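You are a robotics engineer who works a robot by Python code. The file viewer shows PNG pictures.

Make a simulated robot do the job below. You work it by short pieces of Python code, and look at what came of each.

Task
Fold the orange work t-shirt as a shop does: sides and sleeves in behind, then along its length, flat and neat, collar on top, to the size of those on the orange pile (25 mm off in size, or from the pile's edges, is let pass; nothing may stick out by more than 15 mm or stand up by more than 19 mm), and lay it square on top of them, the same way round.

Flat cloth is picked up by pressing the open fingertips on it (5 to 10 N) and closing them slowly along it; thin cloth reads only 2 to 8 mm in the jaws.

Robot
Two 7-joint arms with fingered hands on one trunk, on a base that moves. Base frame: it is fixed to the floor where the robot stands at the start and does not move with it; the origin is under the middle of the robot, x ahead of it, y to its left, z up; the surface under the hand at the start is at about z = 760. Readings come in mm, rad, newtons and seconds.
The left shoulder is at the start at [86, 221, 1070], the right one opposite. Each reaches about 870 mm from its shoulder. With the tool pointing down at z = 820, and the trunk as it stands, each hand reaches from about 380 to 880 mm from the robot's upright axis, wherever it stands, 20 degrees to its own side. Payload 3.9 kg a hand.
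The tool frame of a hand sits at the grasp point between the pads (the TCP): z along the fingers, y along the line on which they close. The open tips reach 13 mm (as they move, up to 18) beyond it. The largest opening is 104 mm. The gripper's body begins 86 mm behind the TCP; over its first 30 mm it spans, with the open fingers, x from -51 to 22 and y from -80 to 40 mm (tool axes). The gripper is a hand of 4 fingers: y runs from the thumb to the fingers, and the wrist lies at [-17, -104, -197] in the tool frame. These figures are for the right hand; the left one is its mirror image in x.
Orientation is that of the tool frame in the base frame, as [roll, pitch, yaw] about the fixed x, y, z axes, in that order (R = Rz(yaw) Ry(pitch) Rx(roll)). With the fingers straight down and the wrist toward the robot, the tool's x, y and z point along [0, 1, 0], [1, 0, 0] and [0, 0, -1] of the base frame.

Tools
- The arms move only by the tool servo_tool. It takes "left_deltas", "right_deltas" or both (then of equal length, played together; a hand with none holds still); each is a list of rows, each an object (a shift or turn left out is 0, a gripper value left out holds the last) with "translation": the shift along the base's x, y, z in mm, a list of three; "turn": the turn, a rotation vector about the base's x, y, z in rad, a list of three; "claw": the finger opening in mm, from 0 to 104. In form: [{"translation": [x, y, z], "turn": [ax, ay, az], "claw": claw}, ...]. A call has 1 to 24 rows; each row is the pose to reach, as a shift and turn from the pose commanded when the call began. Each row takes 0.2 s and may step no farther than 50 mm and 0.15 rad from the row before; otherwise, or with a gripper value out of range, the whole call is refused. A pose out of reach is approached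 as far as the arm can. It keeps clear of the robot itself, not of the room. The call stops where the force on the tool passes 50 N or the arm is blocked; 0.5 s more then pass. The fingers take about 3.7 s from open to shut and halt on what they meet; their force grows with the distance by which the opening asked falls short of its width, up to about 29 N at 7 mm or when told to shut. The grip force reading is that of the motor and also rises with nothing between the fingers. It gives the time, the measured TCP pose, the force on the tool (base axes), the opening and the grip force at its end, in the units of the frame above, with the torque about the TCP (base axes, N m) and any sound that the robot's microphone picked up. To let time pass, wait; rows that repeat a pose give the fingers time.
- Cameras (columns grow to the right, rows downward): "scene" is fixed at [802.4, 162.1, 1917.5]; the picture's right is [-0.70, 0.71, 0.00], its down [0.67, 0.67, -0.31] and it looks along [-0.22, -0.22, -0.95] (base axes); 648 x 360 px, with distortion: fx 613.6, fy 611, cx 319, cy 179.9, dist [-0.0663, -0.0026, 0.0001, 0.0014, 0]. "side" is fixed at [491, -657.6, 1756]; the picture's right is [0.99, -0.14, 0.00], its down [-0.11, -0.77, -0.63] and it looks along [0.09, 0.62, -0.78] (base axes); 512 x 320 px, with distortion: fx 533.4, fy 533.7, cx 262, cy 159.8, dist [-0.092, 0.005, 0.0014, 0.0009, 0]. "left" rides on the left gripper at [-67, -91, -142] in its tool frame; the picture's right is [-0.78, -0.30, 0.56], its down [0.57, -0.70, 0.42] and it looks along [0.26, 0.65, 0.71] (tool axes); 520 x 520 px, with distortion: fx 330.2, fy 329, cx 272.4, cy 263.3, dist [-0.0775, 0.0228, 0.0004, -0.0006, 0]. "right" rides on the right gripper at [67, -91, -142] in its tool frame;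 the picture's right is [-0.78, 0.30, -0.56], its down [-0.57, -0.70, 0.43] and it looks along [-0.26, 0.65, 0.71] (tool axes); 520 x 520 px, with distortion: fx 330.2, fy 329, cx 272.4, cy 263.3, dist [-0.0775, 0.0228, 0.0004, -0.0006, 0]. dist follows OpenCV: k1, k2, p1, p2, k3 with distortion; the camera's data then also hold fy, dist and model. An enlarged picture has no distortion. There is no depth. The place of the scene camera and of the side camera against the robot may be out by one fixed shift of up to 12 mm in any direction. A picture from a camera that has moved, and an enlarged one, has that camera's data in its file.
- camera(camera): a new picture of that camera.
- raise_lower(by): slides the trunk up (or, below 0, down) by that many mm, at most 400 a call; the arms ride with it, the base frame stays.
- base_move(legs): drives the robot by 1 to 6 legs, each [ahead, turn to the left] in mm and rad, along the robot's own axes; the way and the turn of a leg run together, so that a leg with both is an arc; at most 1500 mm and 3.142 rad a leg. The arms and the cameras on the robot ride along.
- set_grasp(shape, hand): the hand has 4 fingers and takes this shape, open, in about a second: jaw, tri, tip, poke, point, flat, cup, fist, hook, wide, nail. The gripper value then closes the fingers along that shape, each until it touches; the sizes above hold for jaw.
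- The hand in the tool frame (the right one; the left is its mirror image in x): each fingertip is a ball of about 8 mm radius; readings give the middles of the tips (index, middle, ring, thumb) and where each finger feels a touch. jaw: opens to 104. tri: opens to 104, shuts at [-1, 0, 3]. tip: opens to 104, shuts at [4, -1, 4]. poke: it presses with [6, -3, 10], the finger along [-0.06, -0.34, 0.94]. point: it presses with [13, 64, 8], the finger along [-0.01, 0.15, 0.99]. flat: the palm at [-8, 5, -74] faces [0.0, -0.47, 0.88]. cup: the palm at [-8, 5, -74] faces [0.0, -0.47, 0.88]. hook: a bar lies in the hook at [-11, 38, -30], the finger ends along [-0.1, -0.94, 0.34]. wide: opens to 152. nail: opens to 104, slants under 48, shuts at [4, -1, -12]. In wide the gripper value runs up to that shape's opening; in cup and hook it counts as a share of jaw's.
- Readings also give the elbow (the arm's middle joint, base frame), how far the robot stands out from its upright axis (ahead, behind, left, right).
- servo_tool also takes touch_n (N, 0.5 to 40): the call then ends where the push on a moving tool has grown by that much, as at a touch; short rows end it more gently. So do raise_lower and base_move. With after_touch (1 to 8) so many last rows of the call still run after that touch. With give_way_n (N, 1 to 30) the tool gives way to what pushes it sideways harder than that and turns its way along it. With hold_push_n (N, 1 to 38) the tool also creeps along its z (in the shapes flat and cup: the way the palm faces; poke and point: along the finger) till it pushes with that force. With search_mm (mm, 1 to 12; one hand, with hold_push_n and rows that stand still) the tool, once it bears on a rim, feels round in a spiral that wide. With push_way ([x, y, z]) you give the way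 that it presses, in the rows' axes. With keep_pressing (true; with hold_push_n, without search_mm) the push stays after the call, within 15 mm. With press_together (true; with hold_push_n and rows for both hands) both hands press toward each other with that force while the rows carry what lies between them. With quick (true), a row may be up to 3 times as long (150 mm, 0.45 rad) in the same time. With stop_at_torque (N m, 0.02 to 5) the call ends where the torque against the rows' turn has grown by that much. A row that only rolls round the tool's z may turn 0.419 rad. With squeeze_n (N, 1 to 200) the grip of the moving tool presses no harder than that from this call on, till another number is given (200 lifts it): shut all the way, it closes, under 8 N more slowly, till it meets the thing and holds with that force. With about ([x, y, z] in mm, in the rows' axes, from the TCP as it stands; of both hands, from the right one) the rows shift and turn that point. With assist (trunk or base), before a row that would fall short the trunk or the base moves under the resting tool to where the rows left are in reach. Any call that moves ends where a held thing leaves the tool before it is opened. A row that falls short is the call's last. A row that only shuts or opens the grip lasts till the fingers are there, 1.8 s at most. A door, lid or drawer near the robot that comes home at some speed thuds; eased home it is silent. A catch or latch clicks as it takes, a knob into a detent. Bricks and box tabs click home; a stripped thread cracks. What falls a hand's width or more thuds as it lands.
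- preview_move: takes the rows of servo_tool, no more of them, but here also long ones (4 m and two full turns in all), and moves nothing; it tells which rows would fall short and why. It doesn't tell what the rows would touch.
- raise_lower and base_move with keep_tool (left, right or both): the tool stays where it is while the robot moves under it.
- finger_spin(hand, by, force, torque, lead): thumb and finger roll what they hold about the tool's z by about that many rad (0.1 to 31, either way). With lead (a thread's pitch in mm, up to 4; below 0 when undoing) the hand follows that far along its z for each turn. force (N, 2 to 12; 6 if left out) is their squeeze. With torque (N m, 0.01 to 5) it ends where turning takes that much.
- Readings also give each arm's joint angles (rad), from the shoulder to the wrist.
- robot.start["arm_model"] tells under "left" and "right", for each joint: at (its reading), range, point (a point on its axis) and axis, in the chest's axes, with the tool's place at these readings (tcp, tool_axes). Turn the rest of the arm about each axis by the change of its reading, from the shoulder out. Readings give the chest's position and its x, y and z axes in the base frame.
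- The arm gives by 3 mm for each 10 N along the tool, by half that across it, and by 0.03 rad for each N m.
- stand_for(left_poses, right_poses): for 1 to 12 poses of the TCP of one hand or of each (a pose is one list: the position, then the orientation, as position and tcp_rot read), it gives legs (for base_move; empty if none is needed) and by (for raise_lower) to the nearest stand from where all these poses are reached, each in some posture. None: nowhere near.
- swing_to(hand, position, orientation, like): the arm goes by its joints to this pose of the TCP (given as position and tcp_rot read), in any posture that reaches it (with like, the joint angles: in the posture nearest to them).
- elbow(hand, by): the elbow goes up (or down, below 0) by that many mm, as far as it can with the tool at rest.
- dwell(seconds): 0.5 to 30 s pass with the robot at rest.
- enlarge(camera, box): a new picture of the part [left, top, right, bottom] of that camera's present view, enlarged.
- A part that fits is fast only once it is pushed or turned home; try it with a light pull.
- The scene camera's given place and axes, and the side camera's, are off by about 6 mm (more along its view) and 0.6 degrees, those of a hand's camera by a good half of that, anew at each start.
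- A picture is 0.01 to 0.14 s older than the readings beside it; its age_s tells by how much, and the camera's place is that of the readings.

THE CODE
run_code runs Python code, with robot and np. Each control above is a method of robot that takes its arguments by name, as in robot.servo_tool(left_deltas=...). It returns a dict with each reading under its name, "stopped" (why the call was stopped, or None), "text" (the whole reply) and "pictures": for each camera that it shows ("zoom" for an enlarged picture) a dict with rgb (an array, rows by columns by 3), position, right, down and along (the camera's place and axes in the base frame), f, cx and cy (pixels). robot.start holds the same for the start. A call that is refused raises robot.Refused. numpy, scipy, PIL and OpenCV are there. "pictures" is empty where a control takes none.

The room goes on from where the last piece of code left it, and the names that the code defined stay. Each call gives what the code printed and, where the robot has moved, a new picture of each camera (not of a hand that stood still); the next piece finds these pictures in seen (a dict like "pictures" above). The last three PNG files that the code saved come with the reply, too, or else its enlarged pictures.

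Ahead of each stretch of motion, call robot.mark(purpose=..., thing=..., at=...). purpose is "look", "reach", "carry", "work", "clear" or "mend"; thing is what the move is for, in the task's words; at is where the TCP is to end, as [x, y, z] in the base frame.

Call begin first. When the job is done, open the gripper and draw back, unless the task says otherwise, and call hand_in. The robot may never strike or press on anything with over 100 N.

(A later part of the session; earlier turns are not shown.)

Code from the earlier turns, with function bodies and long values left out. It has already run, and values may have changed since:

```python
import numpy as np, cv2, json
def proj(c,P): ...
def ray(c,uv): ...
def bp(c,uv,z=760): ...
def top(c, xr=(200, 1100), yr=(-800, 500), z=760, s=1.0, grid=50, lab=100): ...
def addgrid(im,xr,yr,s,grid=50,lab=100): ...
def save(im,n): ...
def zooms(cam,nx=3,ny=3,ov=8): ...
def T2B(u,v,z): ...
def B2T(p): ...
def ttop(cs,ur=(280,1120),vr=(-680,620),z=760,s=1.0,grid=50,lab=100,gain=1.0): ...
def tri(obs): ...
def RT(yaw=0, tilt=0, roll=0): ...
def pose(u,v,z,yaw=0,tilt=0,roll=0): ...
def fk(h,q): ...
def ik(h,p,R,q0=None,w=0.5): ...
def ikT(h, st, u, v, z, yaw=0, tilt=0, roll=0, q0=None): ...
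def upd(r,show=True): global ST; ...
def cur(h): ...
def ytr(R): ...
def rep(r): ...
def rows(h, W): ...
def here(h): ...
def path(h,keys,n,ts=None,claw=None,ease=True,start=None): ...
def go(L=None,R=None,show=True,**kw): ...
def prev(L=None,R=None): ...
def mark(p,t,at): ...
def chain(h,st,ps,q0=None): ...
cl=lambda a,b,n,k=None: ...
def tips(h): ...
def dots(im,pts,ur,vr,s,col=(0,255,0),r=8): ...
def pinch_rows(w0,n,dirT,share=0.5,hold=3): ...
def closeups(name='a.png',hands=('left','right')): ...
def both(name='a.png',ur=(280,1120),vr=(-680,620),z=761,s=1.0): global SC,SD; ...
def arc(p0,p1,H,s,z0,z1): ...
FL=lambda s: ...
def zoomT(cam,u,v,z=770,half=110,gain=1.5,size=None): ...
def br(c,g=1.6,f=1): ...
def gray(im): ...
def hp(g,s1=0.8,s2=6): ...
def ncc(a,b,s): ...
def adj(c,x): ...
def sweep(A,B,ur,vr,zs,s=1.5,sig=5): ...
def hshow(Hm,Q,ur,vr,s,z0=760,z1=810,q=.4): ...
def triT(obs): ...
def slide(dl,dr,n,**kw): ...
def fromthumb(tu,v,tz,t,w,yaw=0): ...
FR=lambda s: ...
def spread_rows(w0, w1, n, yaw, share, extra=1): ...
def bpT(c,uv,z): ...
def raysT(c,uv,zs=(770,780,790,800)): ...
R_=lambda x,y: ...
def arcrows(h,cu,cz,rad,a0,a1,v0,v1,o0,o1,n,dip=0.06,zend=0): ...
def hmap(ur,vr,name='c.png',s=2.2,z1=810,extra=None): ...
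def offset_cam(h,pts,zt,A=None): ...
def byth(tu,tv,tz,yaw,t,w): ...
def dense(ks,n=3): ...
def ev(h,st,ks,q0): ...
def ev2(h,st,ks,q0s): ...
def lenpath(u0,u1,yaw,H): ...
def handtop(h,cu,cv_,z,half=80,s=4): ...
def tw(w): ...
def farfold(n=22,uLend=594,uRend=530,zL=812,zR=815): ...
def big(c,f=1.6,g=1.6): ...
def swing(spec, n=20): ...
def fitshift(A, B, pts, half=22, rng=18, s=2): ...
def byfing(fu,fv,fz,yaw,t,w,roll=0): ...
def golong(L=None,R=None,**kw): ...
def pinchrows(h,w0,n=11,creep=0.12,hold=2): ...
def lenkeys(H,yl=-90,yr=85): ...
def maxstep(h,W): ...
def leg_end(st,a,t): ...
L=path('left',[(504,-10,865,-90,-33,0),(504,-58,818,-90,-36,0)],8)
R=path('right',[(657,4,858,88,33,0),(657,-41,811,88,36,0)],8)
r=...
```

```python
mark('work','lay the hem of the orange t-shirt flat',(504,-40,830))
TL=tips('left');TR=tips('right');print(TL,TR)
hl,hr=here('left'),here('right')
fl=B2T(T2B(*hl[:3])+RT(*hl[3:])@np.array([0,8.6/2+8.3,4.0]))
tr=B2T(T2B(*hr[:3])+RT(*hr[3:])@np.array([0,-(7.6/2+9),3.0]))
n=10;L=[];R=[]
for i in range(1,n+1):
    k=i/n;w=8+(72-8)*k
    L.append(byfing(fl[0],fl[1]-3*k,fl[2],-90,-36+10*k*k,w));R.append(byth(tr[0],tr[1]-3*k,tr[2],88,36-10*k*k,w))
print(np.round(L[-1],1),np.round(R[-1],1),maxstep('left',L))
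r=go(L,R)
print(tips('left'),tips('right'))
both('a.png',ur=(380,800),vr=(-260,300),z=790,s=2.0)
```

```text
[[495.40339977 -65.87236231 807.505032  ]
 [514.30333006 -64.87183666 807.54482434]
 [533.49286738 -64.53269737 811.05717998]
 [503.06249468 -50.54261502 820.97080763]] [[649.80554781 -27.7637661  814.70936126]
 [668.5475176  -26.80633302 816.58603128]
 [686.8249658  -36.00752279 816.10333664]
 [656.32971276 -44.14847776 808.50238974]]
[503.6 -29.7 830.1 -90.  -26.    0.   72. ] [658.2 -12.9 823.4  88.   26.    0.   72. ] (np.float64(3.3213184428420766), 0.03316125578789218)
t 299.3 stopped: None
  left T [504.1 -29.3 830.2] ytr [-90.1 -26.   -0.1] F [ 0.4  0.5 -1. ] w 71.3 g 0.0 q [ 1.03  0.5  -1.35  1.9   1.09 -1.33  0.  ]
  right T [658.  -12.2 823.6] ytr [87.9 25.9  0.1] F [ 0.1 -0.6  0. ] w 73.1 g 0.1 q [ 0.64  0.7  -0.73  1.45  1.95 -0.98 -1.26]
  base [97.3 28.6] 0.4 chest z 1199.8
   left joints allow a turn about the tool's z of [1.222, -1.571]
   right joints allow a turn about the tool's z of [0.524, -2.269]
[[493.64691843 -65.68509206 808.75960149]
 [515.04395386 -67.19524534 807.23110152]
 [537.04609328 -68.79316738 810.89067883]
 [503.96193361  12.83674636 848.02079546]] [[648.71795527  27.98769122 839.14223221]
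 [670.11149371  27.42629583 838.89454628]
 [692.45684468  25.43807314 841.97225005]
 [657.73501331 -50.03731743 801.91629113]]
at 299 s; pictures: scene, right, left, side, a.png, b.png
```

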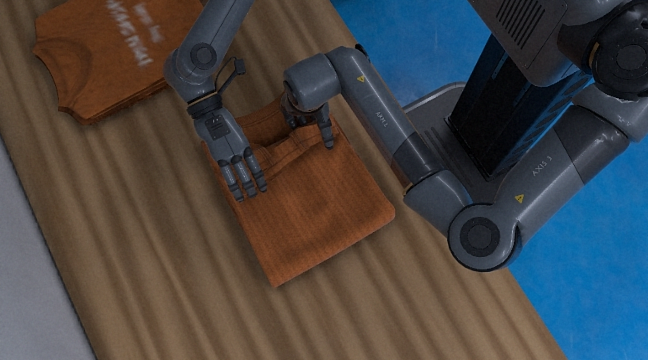

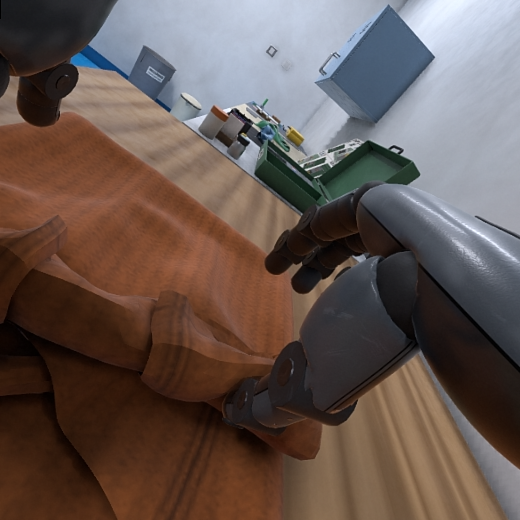

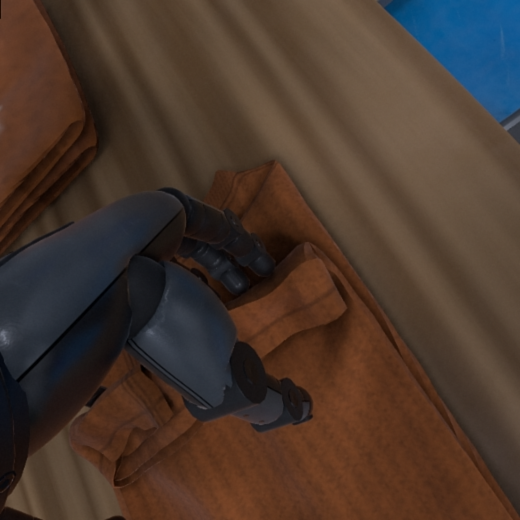

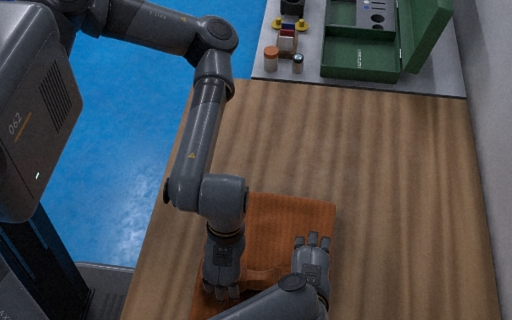

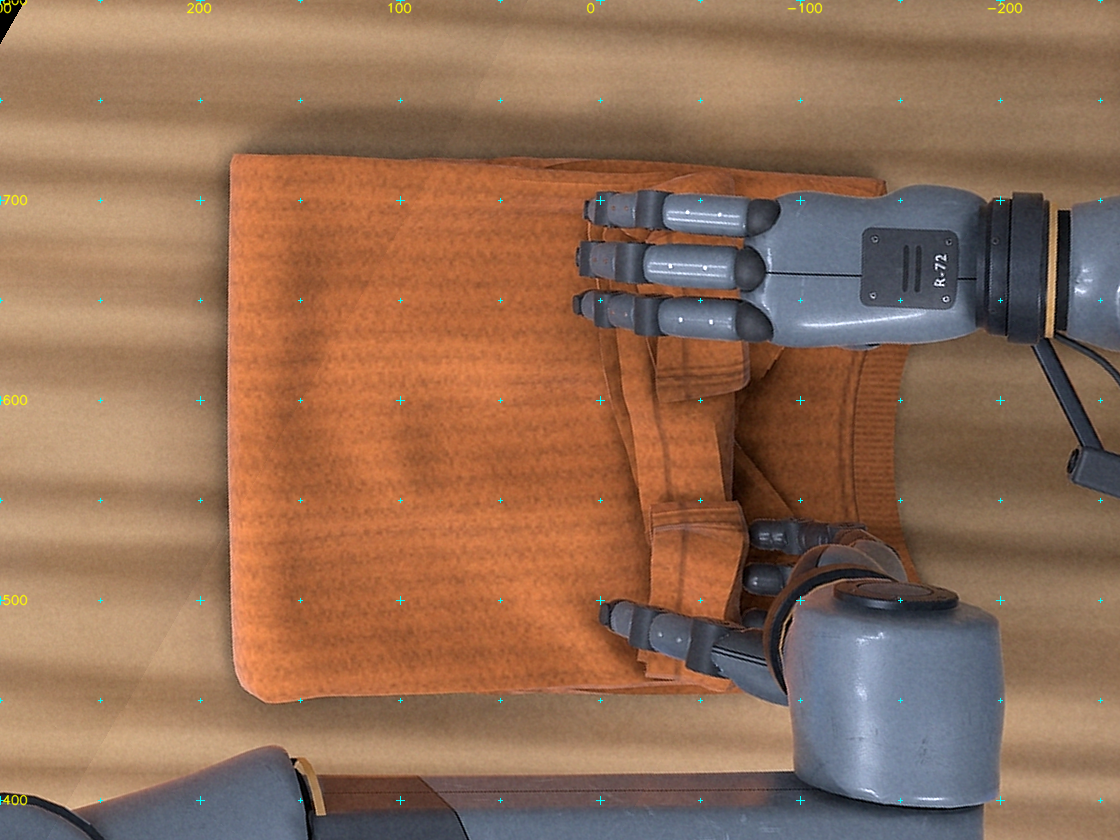

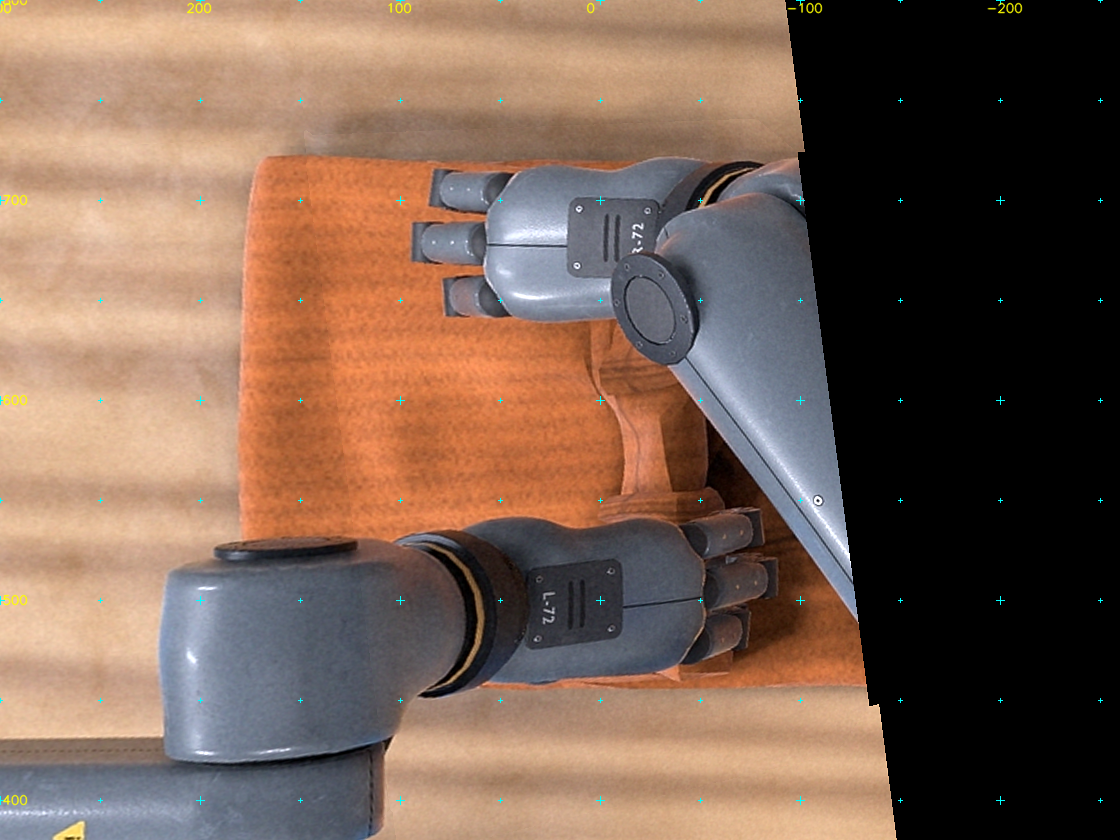

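```python
Hm,Q=hmap((430,740),(-110,210),'c.png',s=2.0,z1=815)
a=zoomT('left',510,-40,z=790,half=100)['rgb'];b=zoomT('right',640,-30,z=790,half=90)['rgb']
save(np.clip(np.hstack([cv2.resize(a,(600,600)),cv2.resize(b,(600,600))])*1.7,0,255).astype(np.uint8),'a.png')
```

```text
at 299 s; pictures: c.png, a.png
```

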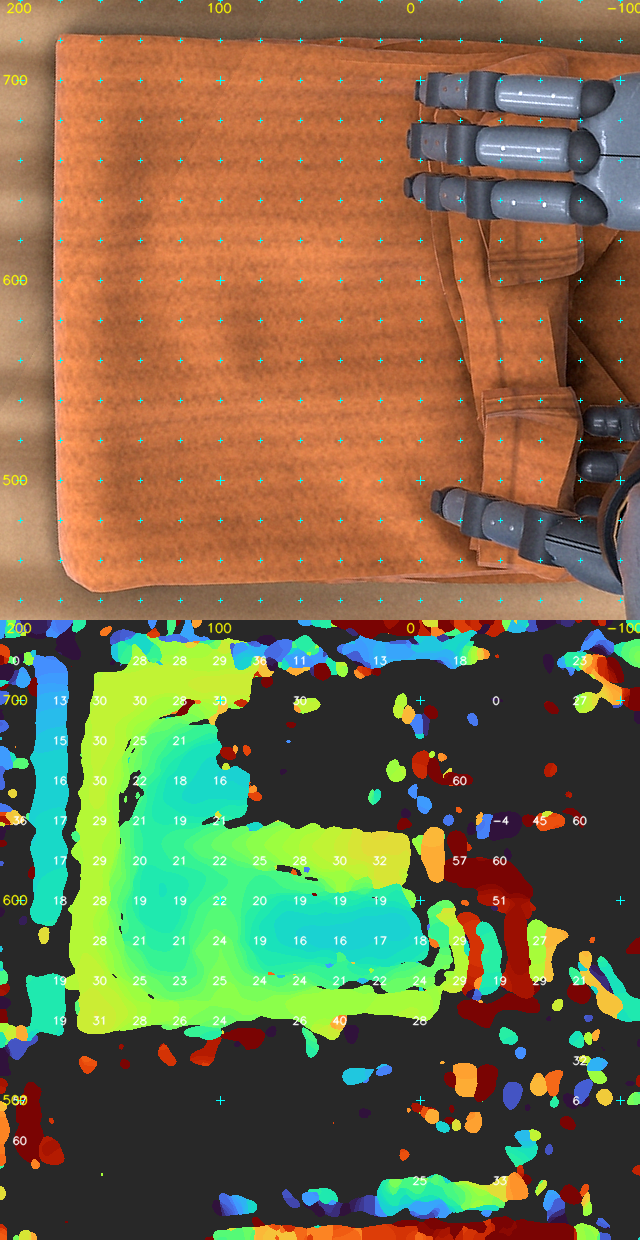

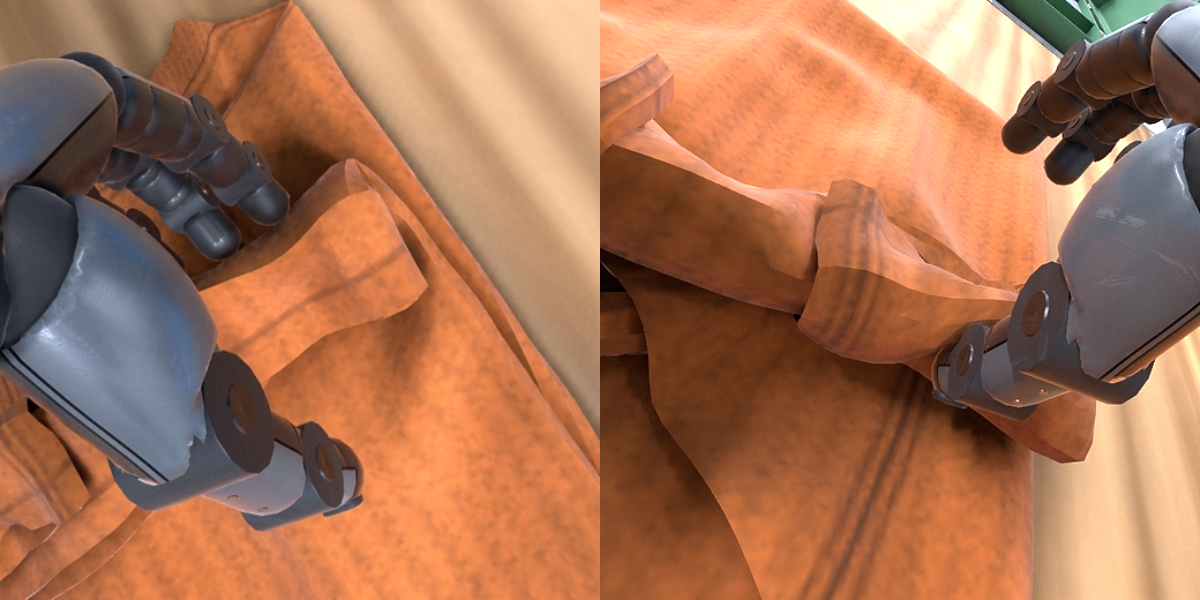

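```python
mark('work','sweep the hem of the orange t-shirt flat',(508,-130,805))
KL=[byth(506,22,815,-90,-4,72),byth(508,8,798,-90,8,72),byth(508,-30,797,-90,9,72),byth(508,-85,797,-90,9,72)]
KR=[byfing(660,38,812,88,6,72),byfing(658,24,796,88,-8,72),byfing(657,-20,796,88,-9,72),byfing(657,-80,795,88,-9,72)]
ts=np.array([0.3,0.5,0.72,1.0])
L=path('left',KL,16,ts=ts);R=path('right',KR,16,ts=ts)
print(maxstep('left',L),maxstep('right',R))
for a,b in zip(L,R):
    pl=T2B(*a[:3]);Rl=RT(*a[3:6]);pr=T2B(*b[:3]);Rr=RT(*b[3:6])
    print(np.round(B2T(pl+Rl@np.array([0,-45,3]))),np.round(B2T(pl+Rl@np.array([0,44,4]))),np.round(B2T(pr+Rr@np.array([0,44,4]))),np.round(B2T(pr+Rr@np.array([0,-45,3]))))
r=prev(L,R)
```

```text
(np.float64(14.76222092920059), 0.10021071244167738) (np.float64(17.42816423515748), 0.11850145748929881)
[504.  15. 843.] [504. -66. 807.] [660.  31. 836.] [657. -50. 801.]
[505.  18. 838.] [504. -66. 807.] [660.  34. 832.] [657. -50. 801.]
[505.  20. 832.] [505. -65. 807.] [660.  36. 827.] [657. -50. 801.]
[505.  21. 825.] [505. -66. 807.] [660.  37. 821.] [657. -50. 802.]
[506.  22. 818.] [506. -66. 808.] [660.  38. 815.] [657. -51. 803.]
[506.  21. 811.] [506. -68. 808.] [660.  37. 808.] [657. -52. 805.]
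[507.  16. 802.] [507. -73. 809.] [659.  32. 800.] [656. -57. 808.]
[508.   8. 798.] [508. -80. 809.] [658.  24. 796.] [655. -64. 809.]
[508.  -3. 797.] [508. -91. 810.] [657.  11. 796.] [654. -77. 810.]
[508. -18. 797.] [ 508. -106.  810.] [657.  -6. 796.] [654. -94. 811.]
[508. -32. 797.] [ 508. -120.  810.] [657. -23. 796.] [ 654. -110.  811.]
[508. -45. 797.] [ 508. -133.  810.] [657. -37. 796.] [ 654. -125.  811.]
[508. -58. 797.] [ 508. -146.  810.] [657. -51. 796.] [ 654. -138.  811.]
[508. -69. 797.] [ 508. -157.  810.] [657. -63. 796.] [ 654. -150.  810.]
[508. -78. 797.] [ 508. -166.  810.] [657. -73. 795.] [ 654. -160.  810.]
[508. -85. 797.] [ 508. -173.  810.] [657. -80. 795.] [ 654. -168.  810.]
every row is in reach
left fingertips at the last pose, as now bent (base frame): [[434.0, -297.0, 810.0], [455.0, -304.0, 810.0], [476.0, -309.0, 814.0], [468.0, -216.0, 797.0]]
right fingertips at the last pose, as now bent (base frame): [[602.0, -249.0, 795.0], [623.0, -255.0, 795.0], [644.0, -261.0, 798.0], [588.0, -334.0, 810.0]]
at 299 s; pictures: scene, side
```

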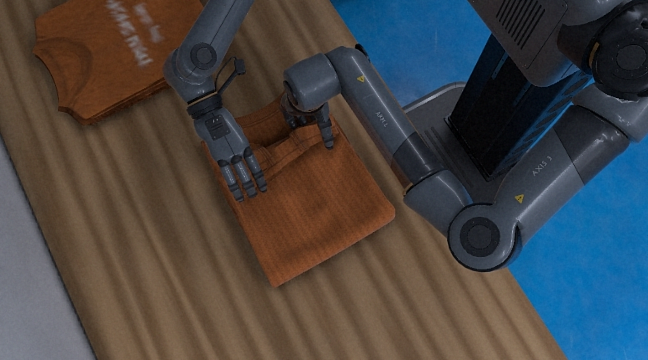

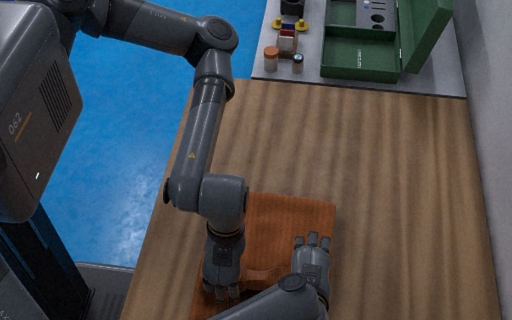

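```python
r=go(L,R)
print(tips('left'),tips('right'))
both('a.png',ur=(380,800),vr=(-260,300),z=785,s=2.0)
```

```text
t 303.0 stopped: None
  left T [ 507.6 -129.1  807. ] ytr [-90.    8.9  -0.1] F [-0.2  0.3  0.2] w 71.6 g 0.0 q [ 0.78  0.47 -1.26  1.82  1.03 -0.76 -0.22]
  right T [ 654.8 -123.3  805.5] ytr [88.2 -8.9  0.4] F [ 0.4 -0.5  0.2] w 73.1 g 0.1 q [ 0.85  0.92 -1.06  1.61  1.58 -1.07 -0.85]
  base [97.3 28.6] 0.3 chest z 1199.2
   left joints allow a turn about the tool's z of [1.222, -1.745]
   right joints allow a turn about the tool's z of [1.222, -2.443]
[[ 497.17512557 -171.24709886  810.28471054]
 [ 518.57439327 -173.33065751  809.86029867]
 [ 540.5821617  -172.51243251  813.73697719]
 [ 507.34640105  -84.38340249  797.44869058]] [[ 645.3272129   -81.38475778  795.61538043]
 [ 666.71486872  -82.02899774  795.15371678]
 [ 689.15122684  -81.95153189  798.21048519]
 [ 654.54991554 -166.72811179  809.26945243]]
at 304 s; pictures: scene, right, left, side, a.png, b.png
```

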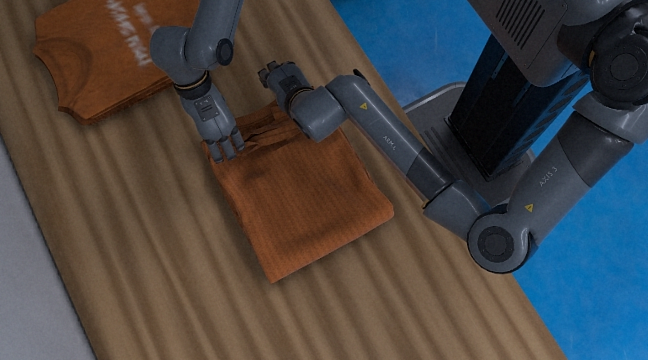

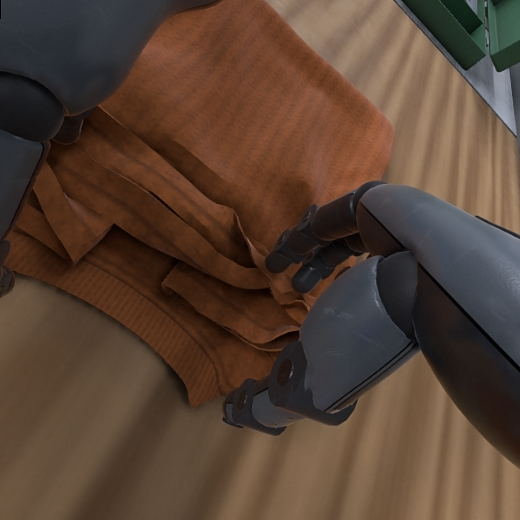

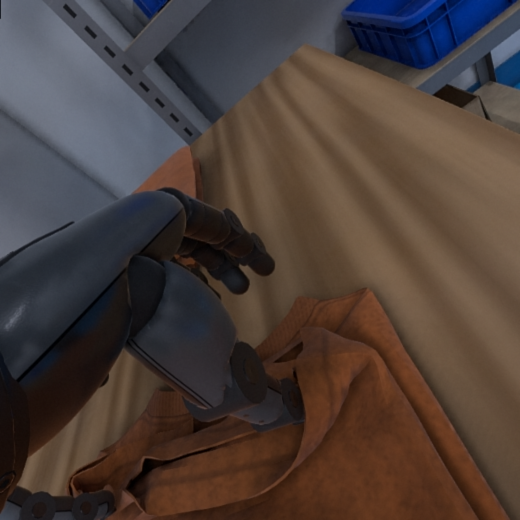

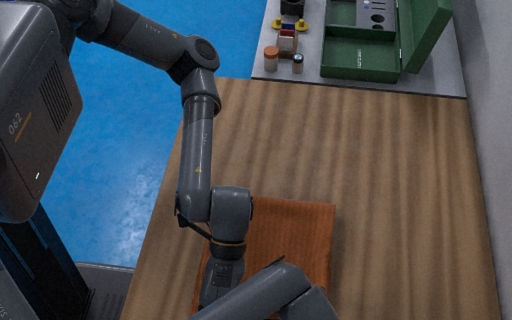

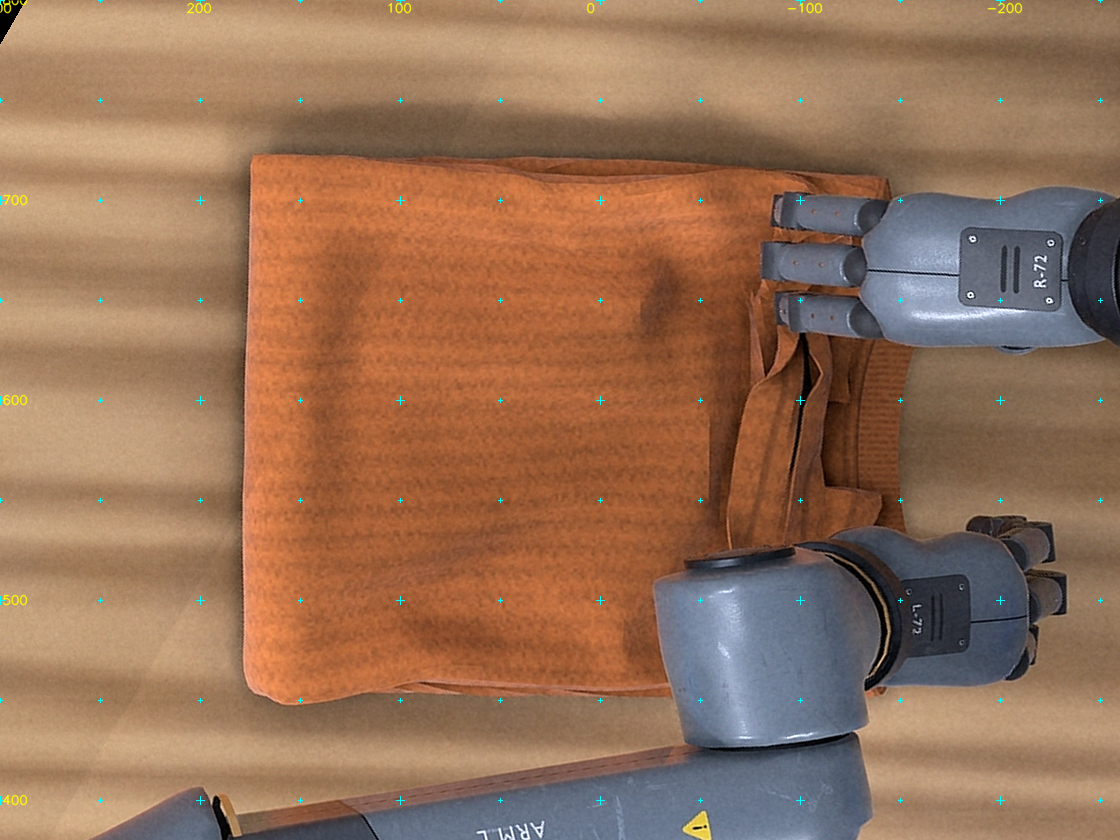

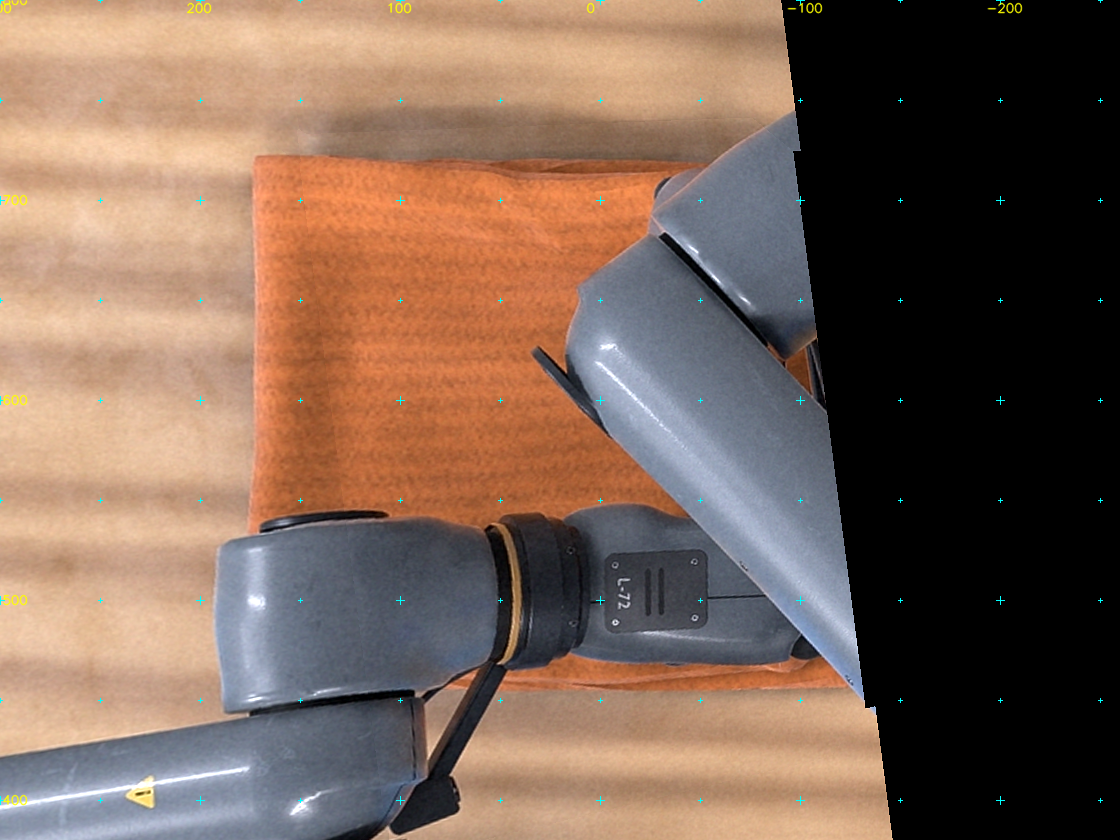

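```python
a=zoomT('left',520,-95,z=790,half=100)['rgb'];b=zoomT('right',620,-100,z=790,half=100)['rgb'];c=zoomT('scene',590,-100,z=790,half=75)['rgb']
save(np.clip(np.hstack([cv2.resize(a,(700,700)),cv2.resize(b,(700,700))])*2.0,0,255).astype(np.uint8),'a.png')
save(np.clip(cv2.resize(c,None,fx=2,fy=2)*2.0,0,255).astype(np.uint8),'b.png')
```

```text
at 304 s; pictures: a.png, b.png
```

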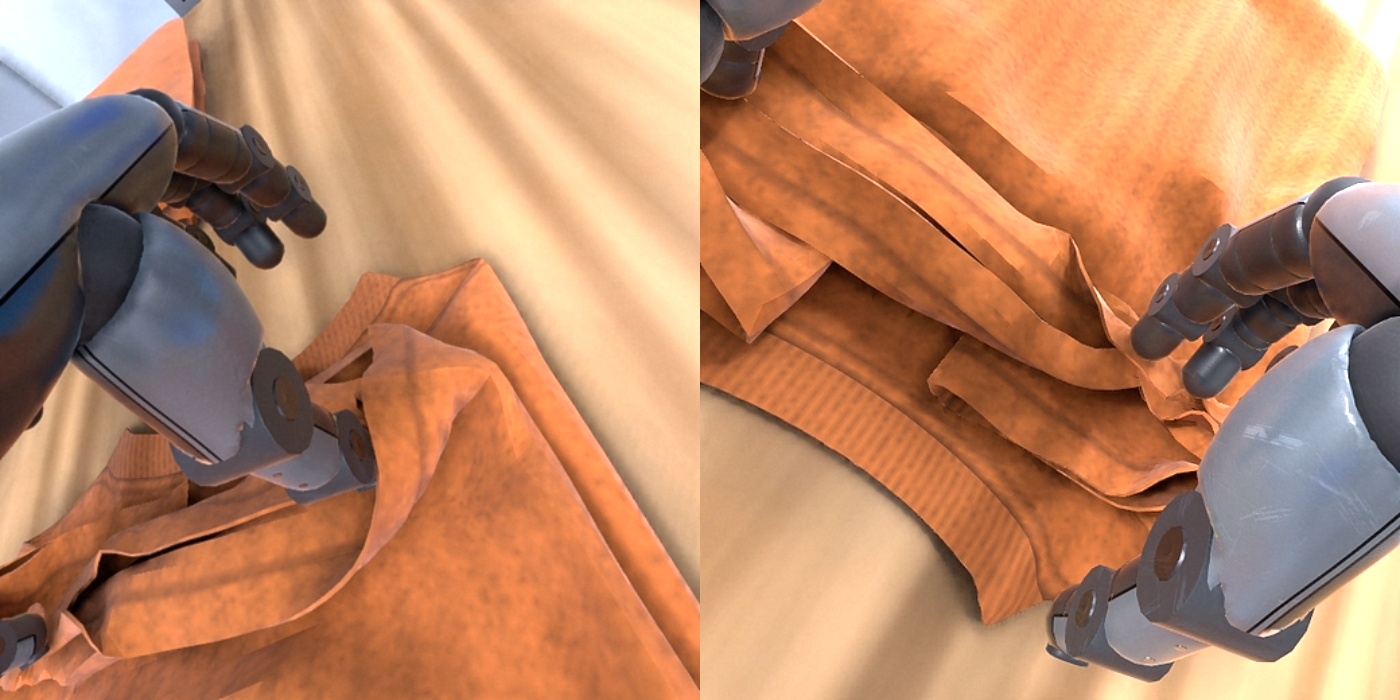

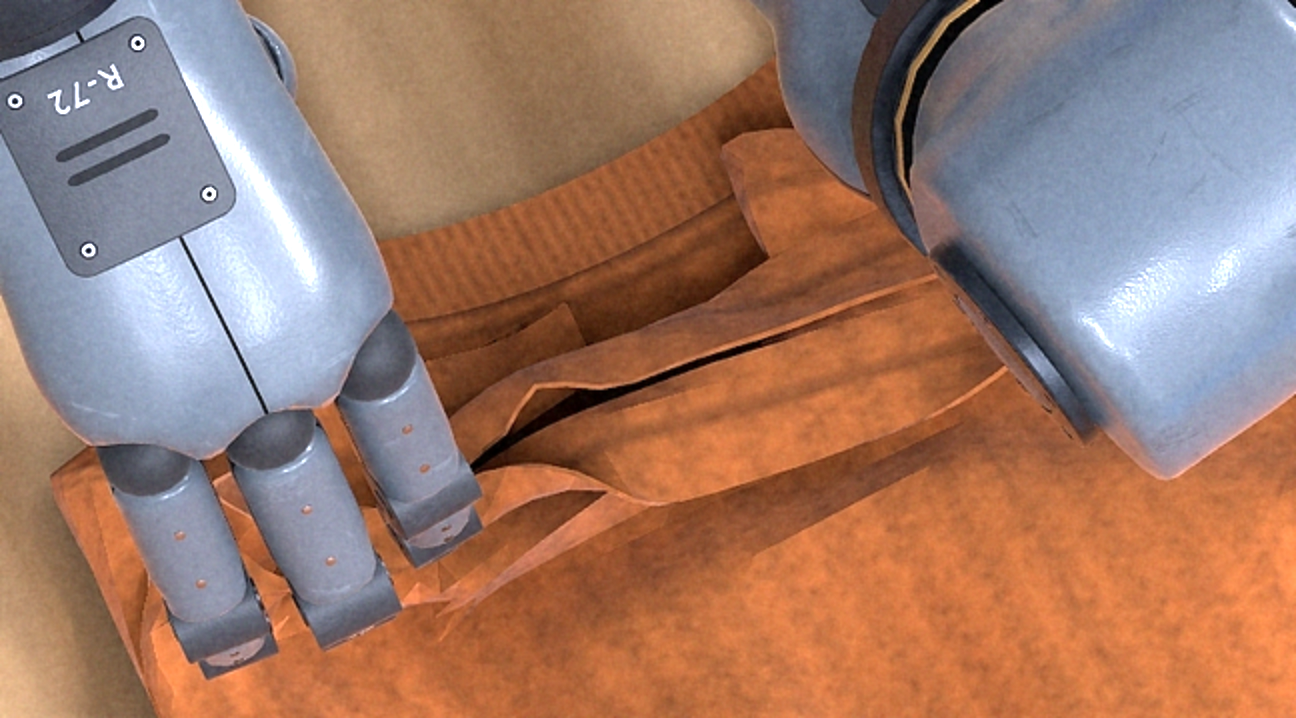

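```python
KL=[byth(508,-120,798,-90,9,72),byth(508,-152,801,-90,9,72)]
KR=[byfing(657,-115,796,88,-9,72),byfing(657,-148,799,88,-9,72)]
L=path('left',KL,7);R=path('right',KR,7)
r=prev(L,R)
if 'every row is in reach' in r['text']:
    r=go(L,R)
    both('a.png',ur=(380,800),vr=(-260,300),z=780,s=2.0)
    a=zoomT('left',520,-95,z=790,half=100)['rgb'];b=zoomT('right',620,-100,z=790,half=100)['rgb']
    save(np.clip(np.hstack([cv2.resize(a,(700,700)),cv2.resize(b,(700,700))])*2.0,0,255).astype(np.uint8),'b.png')
```

```text
every row is in reach
left fingertips at the last pose, as now bent (base frame): [[417.0, -362.0, 814.0], [438.0, -369.0, 814.0], [459.0, -374.0, 818.0], [450.0, -281.0, 801.0]]
right fingertips at the last pose, as now bent (base frame): [[584.0, -315.0, 799.0], [605.0, -321.0, 799.0], [627.0, -327.0, 802.0], [570.0, -400.0, 814.0]]
t 305.3 stopped: None
  left T [ 508.4 -196.8  810.4] ytr [-90.    8.9  -0.1] F [-0.1  0.1  0.1] w 71.6 g 0.1 q [ 0.85  0.26 -1.28  1.64  0.99 -0.76 -0.17]
  right T [ 655.8 -191.1  809.8] ytr [88.2 -9.2  0. ] F [ 0.3 -0.3  0. ] w 73.1 g 0.0 q [ 0.8   1.03 -0.99  1.6   1.66 -1.1  -0.99]
  base [97.3 28.6] 0.4 chest z 1199.2
   left joints allow a turn about the tool's z of [1.222, -1.222]
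   right joints allow a turn about the tool's z of [1.222, -2.443]
at 305 s; pictures: scene, right, left, side, a.png, b.png
```

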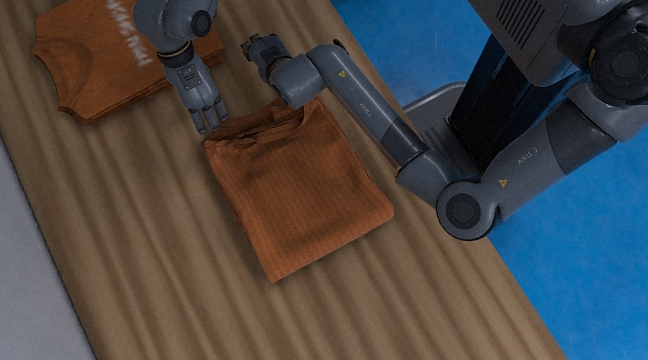

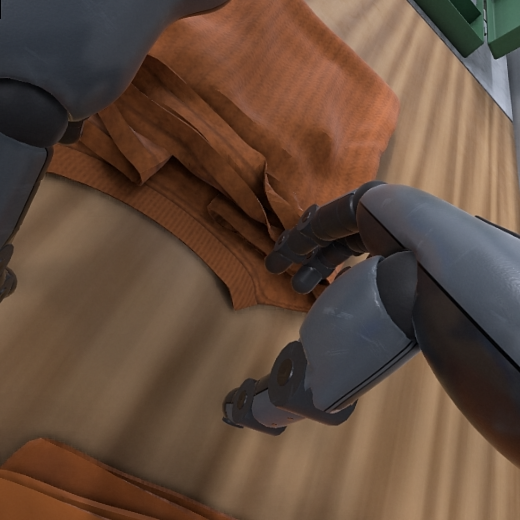

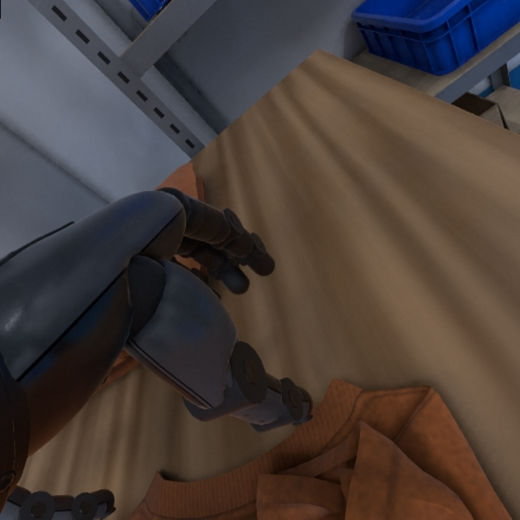

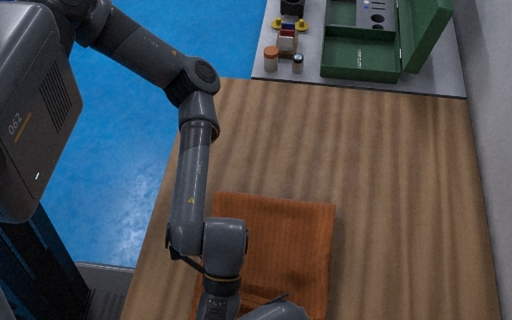

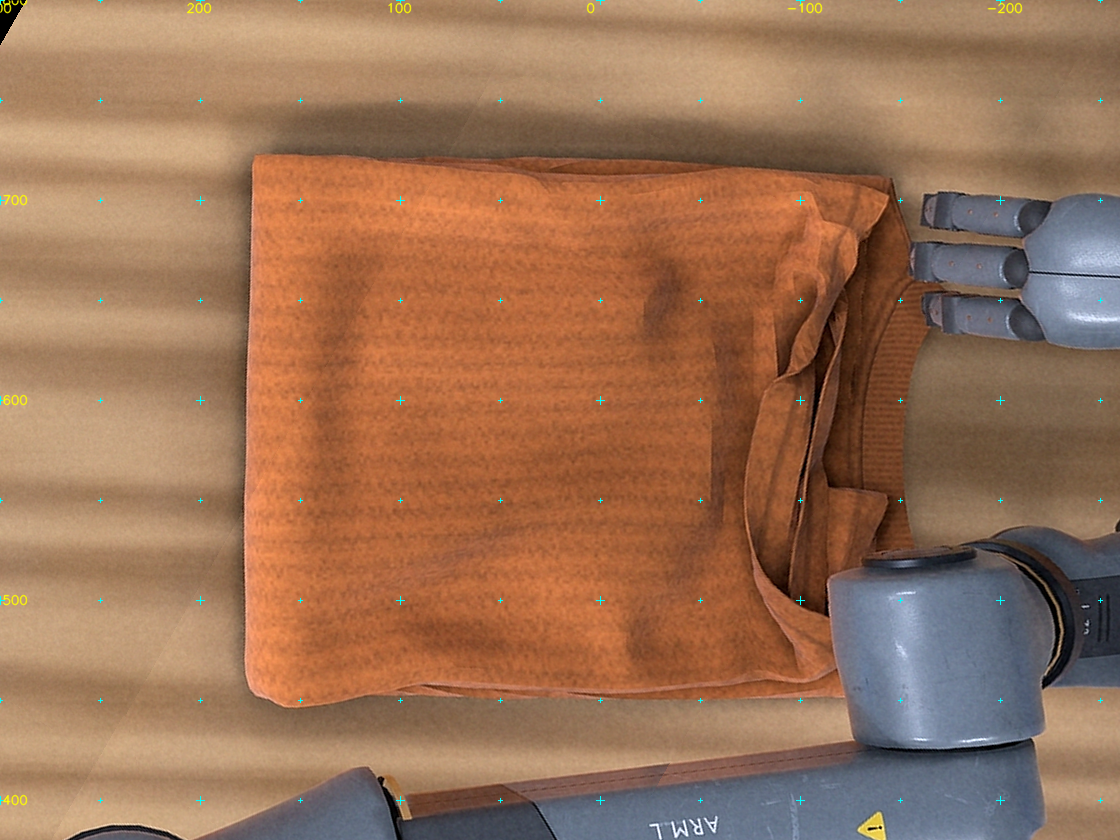

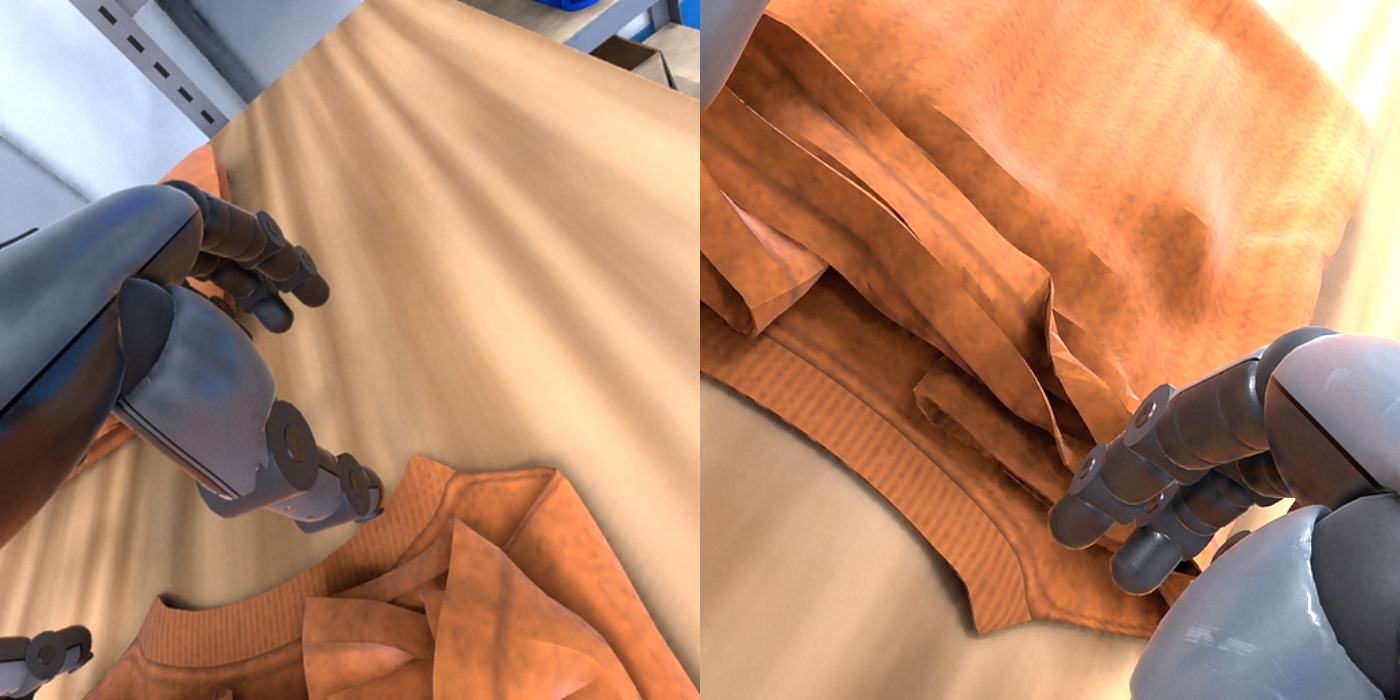

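```python
A=[zoomT('scene',u,v,half=90) for u in (500,640) for v in (-110,20)]
Bc=[zoomT('right',u,v,z=785,half=85) for u in (520,640) for v in (-110,0)]
fs=fitshift(A,Bc,[(590,-140,764),(580,30,777),(580,60,777),(600,-170,760)]);print(fs)
B2=adj(Bc,np.r_[T2B(fs[1],fs[2],0)[:2],fs[3],0,0,0])
ur,vr=(440,730),(-190,60);s=2.6
Hm,Q=sweep(A,B2,ur,vr,np.arange(756,822,1.),s=s,sig=2.8*s)
save(np.hstack([ttop(A,ur,vr,785,s,grid=20,gain=1.8),hshow(Hm,Q,ur,vr,s,z1=815)]),'a.png')
```

```text
(np.float32(0.35740507), np.float64(3.5), np.float64(-12.5), np.float64(4.0))
at 305 s; pictures: a.png
```

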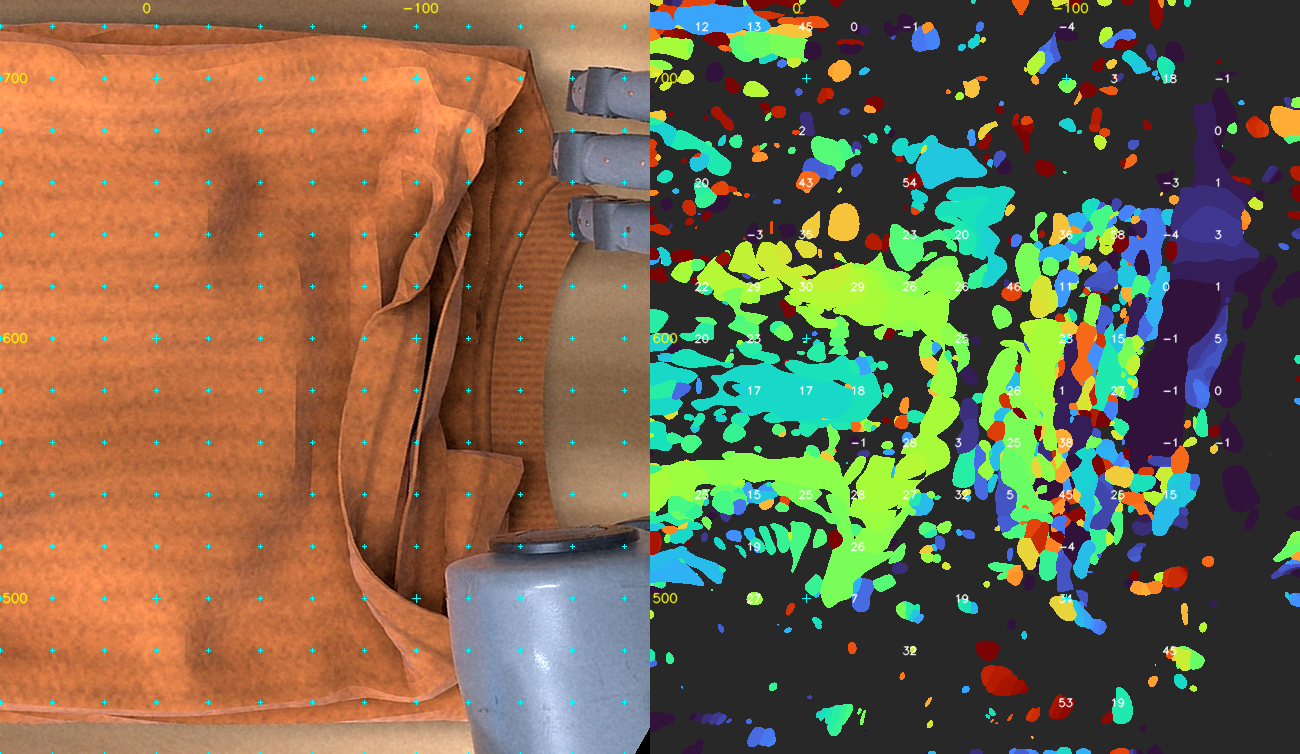

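```python
KL=[(505,-180,850,-82,7,0),(510,-60,880,-45,3,0),(545,70,865,0,0,0),(560,95,845,15,0,0)]
L=path('left',KL,24,claw=list(np.linspace(72,100,25)[1:]))
uu=572
KR=[byfing(650,-135,822,88,-9,72),byfing(610,-70,832,88,-10,72),byfing(uu,-38,810,88,-12,72),byfing(uu,-46,785,88,-12,72),byfing(uu,-62,779.5,88,-12,72),byfing(uu,-95,778,88,-12,72),byfing(uu,-140,778,88,-12,72)]
R=path('right',KR,24,ts=np.array([0.16,0.34,0.5,0.62,0.7,0.83,1.0]))
print(maxstep('left',L),maxstep('right',R))
for b in R:
    pr=T2B(*b[:3]);Rr=RT(*b[3:6]);print(np.round(B2T(pr+Rr@np.array([0,44.3,4]))),end=' ')
r=prev(L,R)
```

```text
(np.float64(19.50796161913604), 0.09965593792781838) (np.float64(25.0748368008375), 0.01496731623932457)
[ 657. -148.  803.] [ 656. -147.  807.] [ 655. -144.  812.] [ 653. -140.  817.] [ 650. -136.  822.] [ 645. -126.  825.] [ 635. -108.  829.] [622. -87. 831.] [609. -69. 832.] [594. -55. 828.] [579. -43. 819.] [572. -38. 810.] [572. -40. 798.] [572. -45. 787.] [572. -52. 782.] [572. -64. 779.] [572. -75. 779.] [572. -88. 778.] [572. -99. 778.] [ 572. -109.  778.] [ 572. -119.  778.] [ 572. -127.  778.] [ 572. -134.  778.] [ 572. -140.  778.] every row is in reach
left fingertips at the last pose, as now bent (base frame): [[609.0, -67.0, 842.0], [610.0, -45.0, 842.0], [610.0, -23.0, 846.0], [521.0, -55.0, 842.0]]
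right fingertips at the last pose, as now bent (base frame): [[504.0, -284.0, 779.0], [525.0, -291.0, 779.0], [547.0, -297.0, 782.0], [490.0, -369.0, 798.0]]
at 305 s; pictures: scene, side
```

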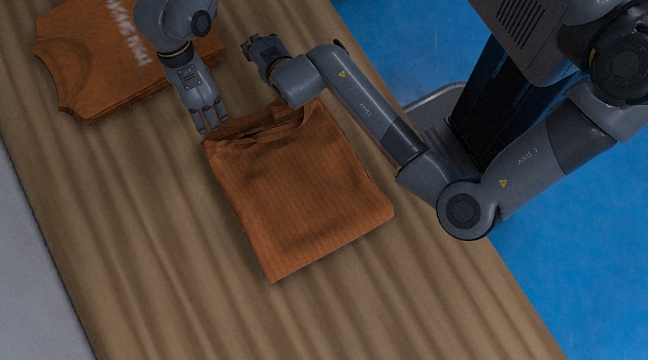

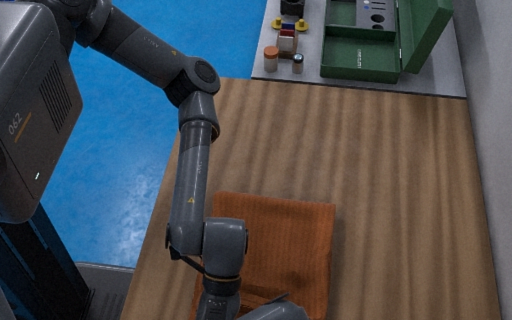

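```python
mark('work','sweep the hem of the orange t-shirt flat',(566,-184,791))
L=path('left',KL,16,claw=list(np.linspace(72,100,17)[1:]))
uu=567
KR=[byfing(650,-135,822,88,-9,72),byfing(610,-70,832,88,-10,72),byfing(uu,-38,810,88,-12,72),byfing(uu,-46,785,88,-12,72),byfing(uu,-58,779.5,88,-12,72)]
R=path('right',KR,16,ts=np.array([0.24,0.52,0.74,0.9,1.0]))
print(maxstep('left',L),maxstep('right',R))
if maxstep('left',L)[1]<0.149: r=go(L,R)
else:
    L=path('left',KL,17,claw=list(np.linspace(72,100,18)[1:]));R=path('right',KR,17,ts=np.array([0.24,0.52,0.74,0.9,1.0]));r=go(L,R)
print(tips('right'))
b=zoomT('right',585,-65,z=780,half=70)['rgb'];c=zoomT('scene',590,-80,z=785,half=75)['rgb']
save(np.clip(np.hstack([cv2.resize(b,(600,600)),cv2.resize(c,(1080,600))])*2.0,0,255).astype(np.uint8),'a.png')
```

```text
(np.float64(29.062772947737407), 0.1484582309626713) (np.float64(25.37372082385129), 0.01642320473432384)
t 309.0 stopped: None
  left T [560.4  96.2 845.7] ytr [15.   0.1  0.1] F [-0.6 -0.1  0. ] w 98.3 g 0.1 q [ 0.3   0.52 -0.97  2.12 -0.1  -1.68  1.34]
  right T [565.7 -99.9 793.3] ytr [ 87.8 -11.8  -0.2] F [0.  0.  0.2] w 73.1 g 0.1 q [ 0.74  1.04 -1.13  1.98  1.34 -0.98 -0.55]
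  base [97.3 28.6] 0.4 chest z 1199.9
   left joints allow a turn about the tool's z of [4.712, -0.524]
   right joints allow a turn about the tool's z of [1.745, -2.618]
[[ 556.32988275  -57.38652697  780.09554714]
 [ 577.87254825  -59.24897382  780.99268424]
 [ 600.28347335  -59.12301211  784.22912822]
 [ 565.16133409 -143.07253842  799.24686326]]
at 309 s; pictures: scene, right, left, side, a.png
```

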